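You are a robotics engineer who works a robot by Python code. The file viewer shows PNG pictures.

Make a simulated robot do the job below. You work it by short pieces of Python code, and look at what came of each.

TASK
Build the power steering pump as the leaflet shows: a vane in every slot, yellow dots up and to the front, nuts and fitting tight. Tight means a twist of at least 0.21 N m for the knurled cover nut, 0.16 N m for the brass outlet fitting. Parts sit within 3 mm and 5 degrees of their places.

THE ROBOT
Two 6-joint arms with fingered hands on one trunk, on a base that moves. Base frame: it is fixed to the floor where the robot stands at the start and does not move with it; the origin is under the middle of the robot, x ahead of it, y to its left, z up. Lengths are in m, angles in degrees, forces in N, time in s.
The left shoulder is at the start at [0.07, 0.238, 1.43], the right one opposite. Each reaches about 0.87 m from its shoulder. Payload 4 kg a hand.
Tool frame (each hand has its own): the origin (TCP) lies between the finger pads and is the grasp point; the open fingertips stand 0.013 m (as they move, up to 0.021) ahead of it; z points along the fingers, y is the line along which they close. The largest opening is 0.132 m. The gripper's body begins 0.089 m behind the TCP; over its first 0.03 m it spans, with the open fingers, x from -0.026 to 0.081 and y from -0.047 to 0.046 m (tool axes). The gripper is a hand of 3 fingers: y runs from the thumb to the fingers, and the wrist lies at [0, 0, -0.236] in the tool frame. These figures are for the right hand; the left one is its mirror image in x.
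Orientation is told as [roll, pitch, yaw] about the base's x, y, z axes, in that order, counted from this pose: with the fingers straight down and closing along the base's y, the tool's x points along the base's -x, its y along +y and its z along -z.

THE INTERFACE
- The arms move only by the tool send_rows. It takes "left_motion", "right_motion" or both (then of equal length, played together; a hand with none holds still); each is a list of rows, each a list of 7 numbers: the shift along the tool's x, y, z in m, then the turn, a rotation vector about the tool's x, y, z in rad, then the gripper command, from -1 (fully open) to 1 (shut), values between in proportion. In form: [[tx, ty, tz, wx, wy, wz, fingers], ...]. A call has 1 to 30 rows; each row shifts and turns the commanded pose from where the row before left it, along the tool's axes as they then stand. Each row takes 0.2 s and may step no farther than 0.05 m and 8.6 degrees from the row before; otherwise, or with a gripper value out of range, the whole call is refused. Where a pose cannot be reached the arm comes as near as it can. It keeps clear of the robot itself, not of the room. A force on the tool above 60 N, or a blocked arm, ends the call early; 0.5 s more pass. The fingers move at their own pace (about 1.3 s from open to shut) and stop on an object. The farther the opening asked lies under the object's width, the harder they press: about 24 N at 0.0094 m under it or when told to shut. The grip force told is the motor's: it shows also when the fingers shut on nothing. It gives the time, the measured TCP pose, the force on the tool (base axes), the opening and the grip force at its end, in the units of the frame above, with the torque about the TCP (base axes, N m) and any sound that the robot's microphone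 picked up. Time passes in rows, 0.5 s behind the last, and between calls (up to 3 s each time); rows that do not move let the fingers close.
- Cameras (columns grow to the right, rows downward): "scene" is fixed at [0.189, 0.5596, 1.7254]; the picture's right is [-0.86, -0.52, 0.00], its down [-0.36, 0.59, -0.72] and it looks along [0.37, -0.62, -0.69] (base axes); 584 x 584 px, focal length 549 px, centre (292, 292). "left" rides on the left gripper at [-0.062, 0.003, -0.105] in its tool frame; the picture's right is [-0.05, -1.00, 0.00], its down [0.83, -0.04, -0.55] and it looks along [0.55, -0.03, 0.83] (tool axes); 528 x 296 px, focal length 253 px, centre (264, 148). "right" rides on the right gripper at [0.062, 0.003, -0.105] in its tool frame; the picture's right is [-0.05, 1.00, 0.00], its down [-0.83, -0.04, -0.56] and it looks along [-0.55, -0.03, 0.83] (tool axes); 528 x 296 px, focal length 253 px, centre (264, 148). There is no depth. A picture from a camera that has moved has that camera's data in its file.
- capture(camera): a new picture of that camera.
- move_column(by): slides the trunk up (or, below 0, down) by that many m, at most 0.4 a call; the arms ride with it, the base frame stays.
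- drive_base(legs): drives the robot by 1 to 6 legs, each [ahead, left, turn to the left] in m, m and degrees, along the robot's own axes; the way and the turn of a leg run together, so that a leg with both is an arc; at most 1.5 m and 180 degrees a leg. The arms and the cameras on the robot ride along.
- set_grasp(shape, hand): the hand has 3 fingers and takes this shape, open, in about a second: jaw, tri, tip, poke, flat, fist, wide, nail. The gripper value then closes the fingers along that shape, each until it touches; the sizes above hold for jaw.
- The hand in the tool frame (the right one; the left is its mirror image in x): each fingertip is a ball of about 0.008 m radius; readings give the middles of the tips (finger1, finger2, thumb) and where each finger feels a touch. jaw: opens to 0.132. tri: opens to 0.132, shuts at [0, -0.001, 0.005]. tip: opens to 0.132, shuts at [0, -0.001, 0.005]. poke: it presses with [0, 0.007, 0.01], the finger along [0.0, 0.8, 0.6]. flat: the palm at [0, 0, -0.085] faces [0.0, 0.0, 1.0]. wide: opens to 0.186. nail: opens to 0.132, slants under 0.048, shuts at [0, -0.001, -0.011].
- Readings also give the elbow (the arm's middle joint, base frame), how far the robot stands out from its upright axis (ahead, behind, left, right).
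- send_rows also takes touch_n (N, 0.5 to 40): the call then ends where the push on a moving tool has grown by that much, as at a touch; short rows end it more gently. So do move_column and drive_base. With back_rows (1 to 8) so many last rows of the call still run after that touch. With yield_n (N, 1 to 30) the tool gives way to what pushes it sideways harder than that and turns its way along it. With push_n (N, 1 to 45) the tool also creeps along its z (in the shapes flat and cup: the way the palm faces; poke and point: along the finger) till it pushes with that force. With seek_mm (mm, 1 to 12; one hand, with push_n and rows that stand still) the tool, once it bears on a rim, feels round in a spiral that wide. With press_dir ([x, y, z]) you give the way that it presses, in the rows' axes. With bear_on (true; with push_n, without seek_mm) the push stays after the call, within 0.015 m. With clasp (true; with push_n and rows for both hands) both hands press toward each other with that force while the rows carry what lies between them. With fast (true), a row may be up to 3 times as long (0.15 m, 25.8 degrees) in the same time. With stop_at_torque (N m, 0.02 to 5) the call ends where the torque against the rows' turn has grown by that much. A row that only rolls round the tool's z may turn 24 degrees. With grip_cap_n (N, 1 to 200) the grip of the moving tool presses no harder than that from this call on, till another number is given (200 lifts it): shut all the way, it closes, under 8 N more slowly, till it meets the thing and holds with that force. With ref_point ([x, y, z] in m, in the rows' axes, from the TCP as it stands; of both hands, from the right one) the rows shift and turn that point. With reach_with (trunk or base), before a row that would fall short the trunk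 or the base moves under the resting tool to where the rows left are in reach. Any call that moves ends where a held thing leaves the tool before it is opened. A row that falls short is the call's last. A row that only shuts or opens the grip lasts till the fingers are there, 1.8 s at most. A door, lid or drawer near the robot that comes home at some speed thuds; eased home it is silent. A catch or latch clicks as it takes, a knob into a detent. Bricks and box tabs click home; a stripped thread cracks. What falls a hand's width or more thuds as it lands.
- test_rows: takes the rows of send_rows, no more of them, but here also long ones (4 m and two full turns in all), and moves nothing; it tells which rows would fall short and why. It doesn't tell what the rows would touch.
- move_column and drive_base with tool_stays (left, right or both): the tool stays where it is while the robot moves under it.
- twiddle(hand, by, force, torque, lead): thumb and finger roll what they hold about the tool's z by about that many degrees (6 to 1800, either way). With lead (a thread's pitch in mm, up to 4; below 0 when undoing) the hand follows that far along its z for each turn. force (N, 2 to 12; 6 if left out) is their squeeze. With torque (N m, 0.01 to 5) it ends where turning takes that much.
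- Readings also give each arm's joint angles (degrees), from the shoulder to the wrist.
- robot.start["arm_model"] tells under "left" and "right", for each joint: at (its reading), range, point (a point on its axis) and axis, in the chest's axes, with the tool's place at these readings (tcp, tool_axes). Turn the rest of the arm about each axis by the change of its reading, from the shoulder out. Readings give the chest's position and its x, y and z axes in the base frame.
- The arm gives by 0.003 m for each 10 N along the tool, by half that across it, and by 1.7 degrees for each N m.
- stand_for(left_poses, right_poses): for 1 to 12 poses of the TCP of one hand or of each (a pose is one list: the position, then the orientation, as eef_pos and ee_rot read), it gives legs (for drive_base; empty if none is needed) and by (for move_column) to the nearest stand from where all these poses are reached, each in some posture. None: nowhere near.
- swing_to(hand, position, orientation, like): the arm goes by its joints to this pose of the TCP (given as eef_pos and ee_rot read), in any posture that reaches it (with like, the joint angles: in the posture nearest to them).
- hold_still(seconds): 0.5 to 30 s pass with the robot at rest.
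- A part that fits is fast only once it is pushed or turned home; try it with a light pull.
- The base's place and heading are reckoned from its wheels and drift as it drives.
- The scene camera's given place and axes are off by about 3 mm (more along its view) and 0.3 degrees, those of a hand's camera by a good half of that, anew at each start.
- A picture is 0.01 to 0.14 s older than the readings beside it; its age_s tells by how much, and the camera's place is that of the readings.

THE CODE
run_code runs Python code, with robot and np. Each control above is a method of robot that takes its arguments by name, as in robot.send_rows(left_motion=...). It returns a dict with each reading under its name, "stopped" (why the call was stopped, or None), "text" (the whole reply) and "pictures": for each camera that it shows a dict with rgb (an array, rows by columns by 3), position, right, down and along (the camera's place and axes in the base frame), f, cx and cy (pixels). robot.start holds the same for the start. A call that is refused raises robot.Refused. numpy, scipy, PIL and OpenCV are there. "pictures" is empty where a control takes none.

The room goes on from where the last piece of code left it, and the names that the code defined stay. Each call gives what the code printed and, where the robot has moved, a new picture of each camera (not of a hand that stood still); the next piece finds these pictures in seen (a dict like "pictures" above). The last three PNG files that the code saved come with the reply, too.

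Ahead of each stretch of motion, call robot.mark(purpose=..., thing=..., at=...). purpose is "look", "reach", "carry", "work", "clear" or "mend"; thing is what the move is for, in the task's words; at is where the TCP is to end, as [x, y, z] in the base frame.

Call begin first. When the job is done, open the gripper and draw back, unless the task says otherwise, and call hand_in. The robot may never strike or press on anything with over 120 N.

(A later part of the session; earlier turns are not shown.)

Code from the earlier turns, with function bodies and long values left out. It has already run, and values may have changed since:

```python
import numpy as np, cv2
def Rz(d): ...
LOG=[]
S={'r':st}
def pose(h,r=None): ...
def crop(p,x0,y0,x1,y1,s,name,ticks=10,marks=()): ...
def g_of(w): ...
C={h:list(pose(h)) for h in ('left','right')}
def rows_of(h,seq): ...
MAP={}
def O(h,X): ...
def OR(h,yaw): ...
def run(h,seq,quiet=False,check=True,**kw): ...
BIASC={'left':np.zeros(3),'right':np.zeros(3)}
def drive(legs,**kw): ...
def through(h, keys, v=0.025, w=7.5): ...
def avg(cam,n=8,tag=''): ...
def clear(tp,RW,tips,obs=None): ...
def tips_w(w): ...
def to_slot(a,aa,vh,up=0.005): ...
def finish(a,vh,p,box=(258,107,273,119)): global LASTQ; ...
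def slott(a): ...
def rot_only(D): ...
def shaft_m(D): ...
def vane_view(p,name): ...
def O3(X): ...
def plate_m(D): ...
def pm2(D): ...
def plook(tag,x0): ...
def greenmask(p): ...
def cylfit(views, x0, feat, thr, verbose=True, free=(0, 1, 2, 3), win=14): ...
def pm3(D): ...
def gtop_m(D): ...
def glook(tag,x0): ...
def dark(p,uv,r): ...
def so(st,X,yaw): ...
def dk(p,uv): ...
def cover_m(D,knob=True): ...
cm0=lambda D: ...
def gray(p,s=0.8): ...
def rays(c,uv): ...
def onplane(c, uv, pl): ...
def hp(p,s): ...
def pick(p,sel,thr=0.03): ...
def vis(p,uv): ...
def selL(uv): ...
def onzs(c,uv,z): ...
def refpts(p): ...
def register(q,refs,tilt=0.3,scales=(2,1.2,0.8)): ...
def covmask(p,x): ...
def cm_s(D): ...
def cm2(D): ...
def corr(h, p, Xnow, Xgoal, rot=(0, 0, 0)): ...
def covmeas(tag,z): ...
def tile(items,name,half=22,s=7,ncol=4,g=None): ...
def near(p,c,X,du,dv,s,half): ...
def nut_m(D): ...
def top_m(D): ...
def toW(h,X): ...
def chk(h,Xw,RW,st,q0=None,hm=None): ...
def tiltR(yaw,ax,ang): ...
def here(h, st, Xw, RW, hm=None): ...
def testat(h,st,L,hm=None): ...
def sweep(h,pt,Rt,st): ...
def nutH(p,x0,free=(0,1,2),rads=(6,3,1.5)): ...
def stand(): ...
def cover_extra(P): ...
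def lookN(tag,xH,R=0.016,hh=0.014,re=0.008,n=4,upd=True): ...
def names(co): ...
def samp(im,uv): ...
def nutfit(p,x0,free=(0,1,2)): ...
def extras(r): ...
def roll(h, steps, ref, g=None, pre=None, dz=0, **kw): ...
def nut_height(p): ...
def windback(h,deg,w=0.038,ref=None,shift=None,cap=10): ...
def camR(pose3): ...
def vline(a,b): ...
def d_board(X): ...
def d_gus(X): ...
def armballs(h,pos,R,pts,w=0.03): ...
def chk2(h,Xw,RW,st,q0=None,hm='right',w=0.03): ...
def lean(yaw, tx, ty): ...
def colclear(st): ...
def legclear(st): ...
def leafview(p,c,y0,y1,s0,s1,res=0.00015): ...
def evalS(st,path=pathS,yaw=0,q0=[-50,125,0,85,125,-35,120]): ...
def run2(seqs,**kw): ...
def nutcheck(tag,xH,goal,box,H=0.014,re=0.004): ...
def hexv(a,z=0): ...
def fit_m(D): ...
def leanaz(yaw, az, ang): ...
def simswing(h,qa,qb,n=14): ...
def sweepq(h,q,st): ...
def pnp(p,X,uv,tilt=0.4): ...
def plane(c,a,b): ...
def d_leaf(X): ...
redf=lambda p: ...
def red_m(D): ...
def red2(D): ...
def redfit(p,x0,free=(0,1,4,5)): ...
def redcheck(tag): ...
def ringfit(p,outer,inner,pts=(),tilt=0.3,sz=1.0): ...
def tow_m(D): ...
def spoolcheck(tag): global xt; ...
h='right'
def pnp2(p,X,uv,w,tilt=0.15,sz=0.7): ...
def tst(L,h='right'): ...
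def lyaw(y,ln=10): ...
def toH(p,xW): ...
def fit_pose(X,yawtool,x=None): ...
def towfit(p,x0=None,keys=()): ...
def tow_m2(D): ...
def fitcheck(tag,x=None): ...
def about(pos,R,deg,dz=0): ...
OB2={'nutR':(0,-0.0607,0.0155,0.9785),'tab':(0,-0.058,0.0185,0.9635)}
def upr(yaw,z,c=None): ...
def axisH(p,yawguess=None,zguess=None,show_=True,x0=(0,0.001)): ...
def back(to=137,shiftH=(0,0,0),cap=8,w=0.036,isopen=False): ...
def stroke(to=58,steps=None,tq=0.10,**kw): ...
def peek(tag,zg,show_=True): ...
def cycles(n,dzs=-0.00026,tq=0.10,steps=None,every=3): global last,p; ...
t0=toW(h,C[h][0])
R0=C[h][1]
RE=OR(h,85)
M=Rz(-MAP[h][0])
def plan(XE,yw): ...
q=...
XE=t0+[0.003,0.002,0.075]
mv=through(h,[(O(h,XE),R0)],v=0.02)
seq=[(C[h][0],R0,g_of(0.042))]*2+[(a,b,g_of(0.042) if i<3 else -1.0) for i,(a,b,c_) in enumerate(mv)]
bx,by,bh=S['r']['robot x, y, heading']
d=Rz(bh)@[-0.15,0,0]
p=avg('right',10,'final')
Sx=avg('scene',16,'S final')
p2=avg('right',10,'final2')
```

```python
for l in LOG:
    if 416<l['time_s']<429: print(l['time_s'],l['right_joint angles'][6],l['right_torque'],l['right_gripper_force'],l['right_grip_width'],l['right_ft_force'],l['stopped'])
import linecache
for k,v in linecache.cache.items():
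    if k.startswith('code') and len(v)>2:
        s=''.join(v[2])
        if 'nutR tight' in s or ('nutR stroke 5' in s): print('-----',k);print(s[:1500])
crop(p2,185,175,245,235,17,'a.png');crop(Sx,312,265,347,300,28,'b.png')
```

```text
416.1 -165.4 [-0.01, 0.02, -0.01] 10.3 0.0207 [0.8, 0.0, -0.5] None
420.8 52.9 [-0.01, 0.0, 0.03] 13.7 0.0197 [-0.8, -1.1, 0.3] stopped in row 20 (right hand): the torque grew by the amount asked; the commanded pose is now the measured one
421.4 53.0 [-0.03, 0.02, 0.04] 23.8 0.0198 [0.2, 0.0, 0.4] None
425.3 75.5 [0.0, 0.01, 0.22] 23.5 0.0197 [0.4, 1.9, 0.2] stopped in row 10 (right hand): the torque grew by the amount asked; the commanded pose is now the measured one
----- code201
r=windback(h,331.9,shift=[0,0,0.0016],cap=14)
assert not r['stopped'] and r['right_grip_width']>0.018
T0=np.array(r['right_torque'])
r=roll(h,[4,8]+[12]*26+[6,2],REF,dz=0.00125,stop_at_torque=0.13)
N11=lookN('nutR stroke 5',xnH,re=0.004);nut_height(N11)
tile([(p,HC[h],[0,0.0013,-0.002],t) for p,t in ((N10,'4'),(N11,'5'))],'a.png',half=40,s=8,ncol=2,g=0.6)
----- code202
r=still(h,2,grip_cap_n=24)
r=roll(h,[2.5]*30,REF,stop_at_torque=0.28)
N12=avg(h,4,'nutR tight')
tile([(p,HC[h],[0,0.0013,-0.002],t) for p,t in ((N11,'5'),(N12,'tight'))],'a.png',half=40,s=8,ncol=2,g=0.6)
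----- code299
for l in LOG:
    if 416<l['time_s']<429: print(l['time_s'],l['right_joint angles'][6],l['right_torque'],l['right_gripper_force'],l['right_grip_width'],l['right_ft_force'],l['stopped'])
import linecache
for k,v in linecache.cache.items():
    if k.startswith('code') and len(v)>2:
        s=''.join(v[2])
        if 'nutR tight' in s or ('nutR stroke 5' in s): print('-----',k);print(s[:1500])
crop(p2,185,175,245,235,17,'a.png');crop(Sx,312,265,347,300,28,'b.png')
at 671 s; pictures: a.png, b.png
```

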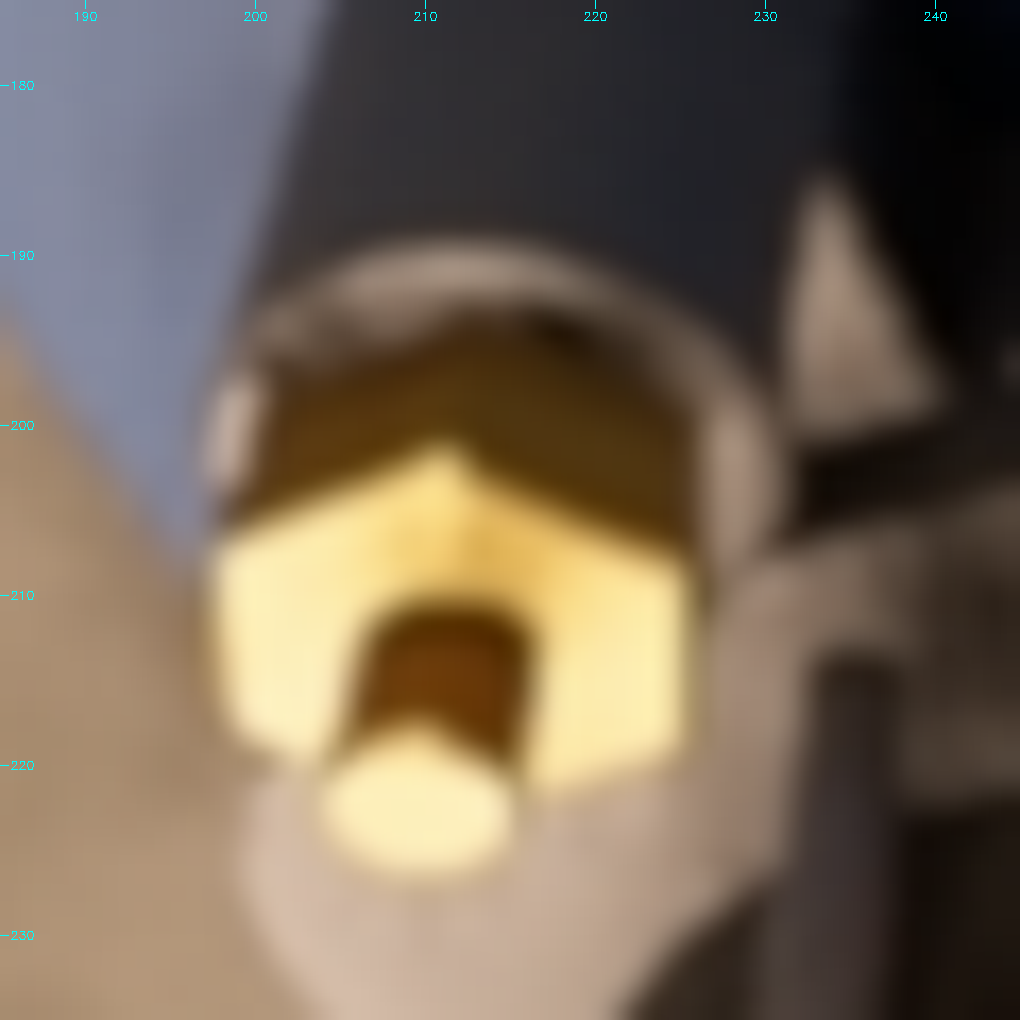

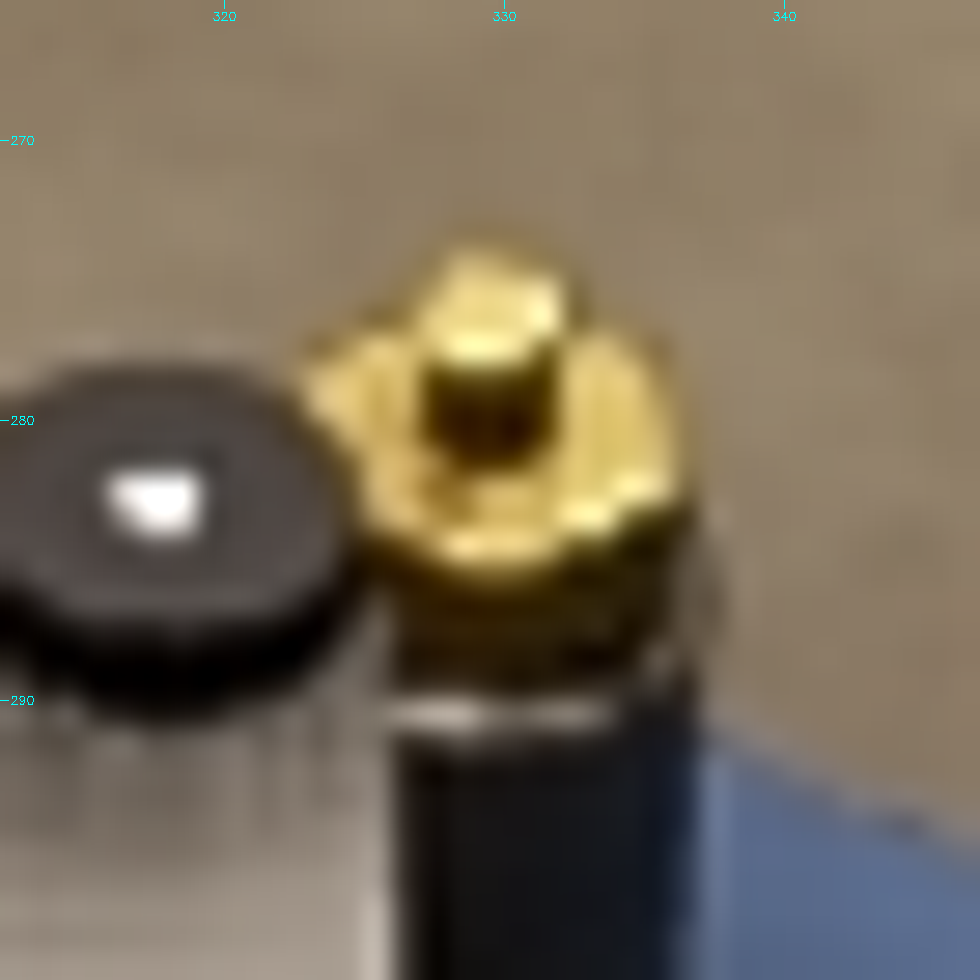

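Request:
hand_in()

```text
Handed in.
```

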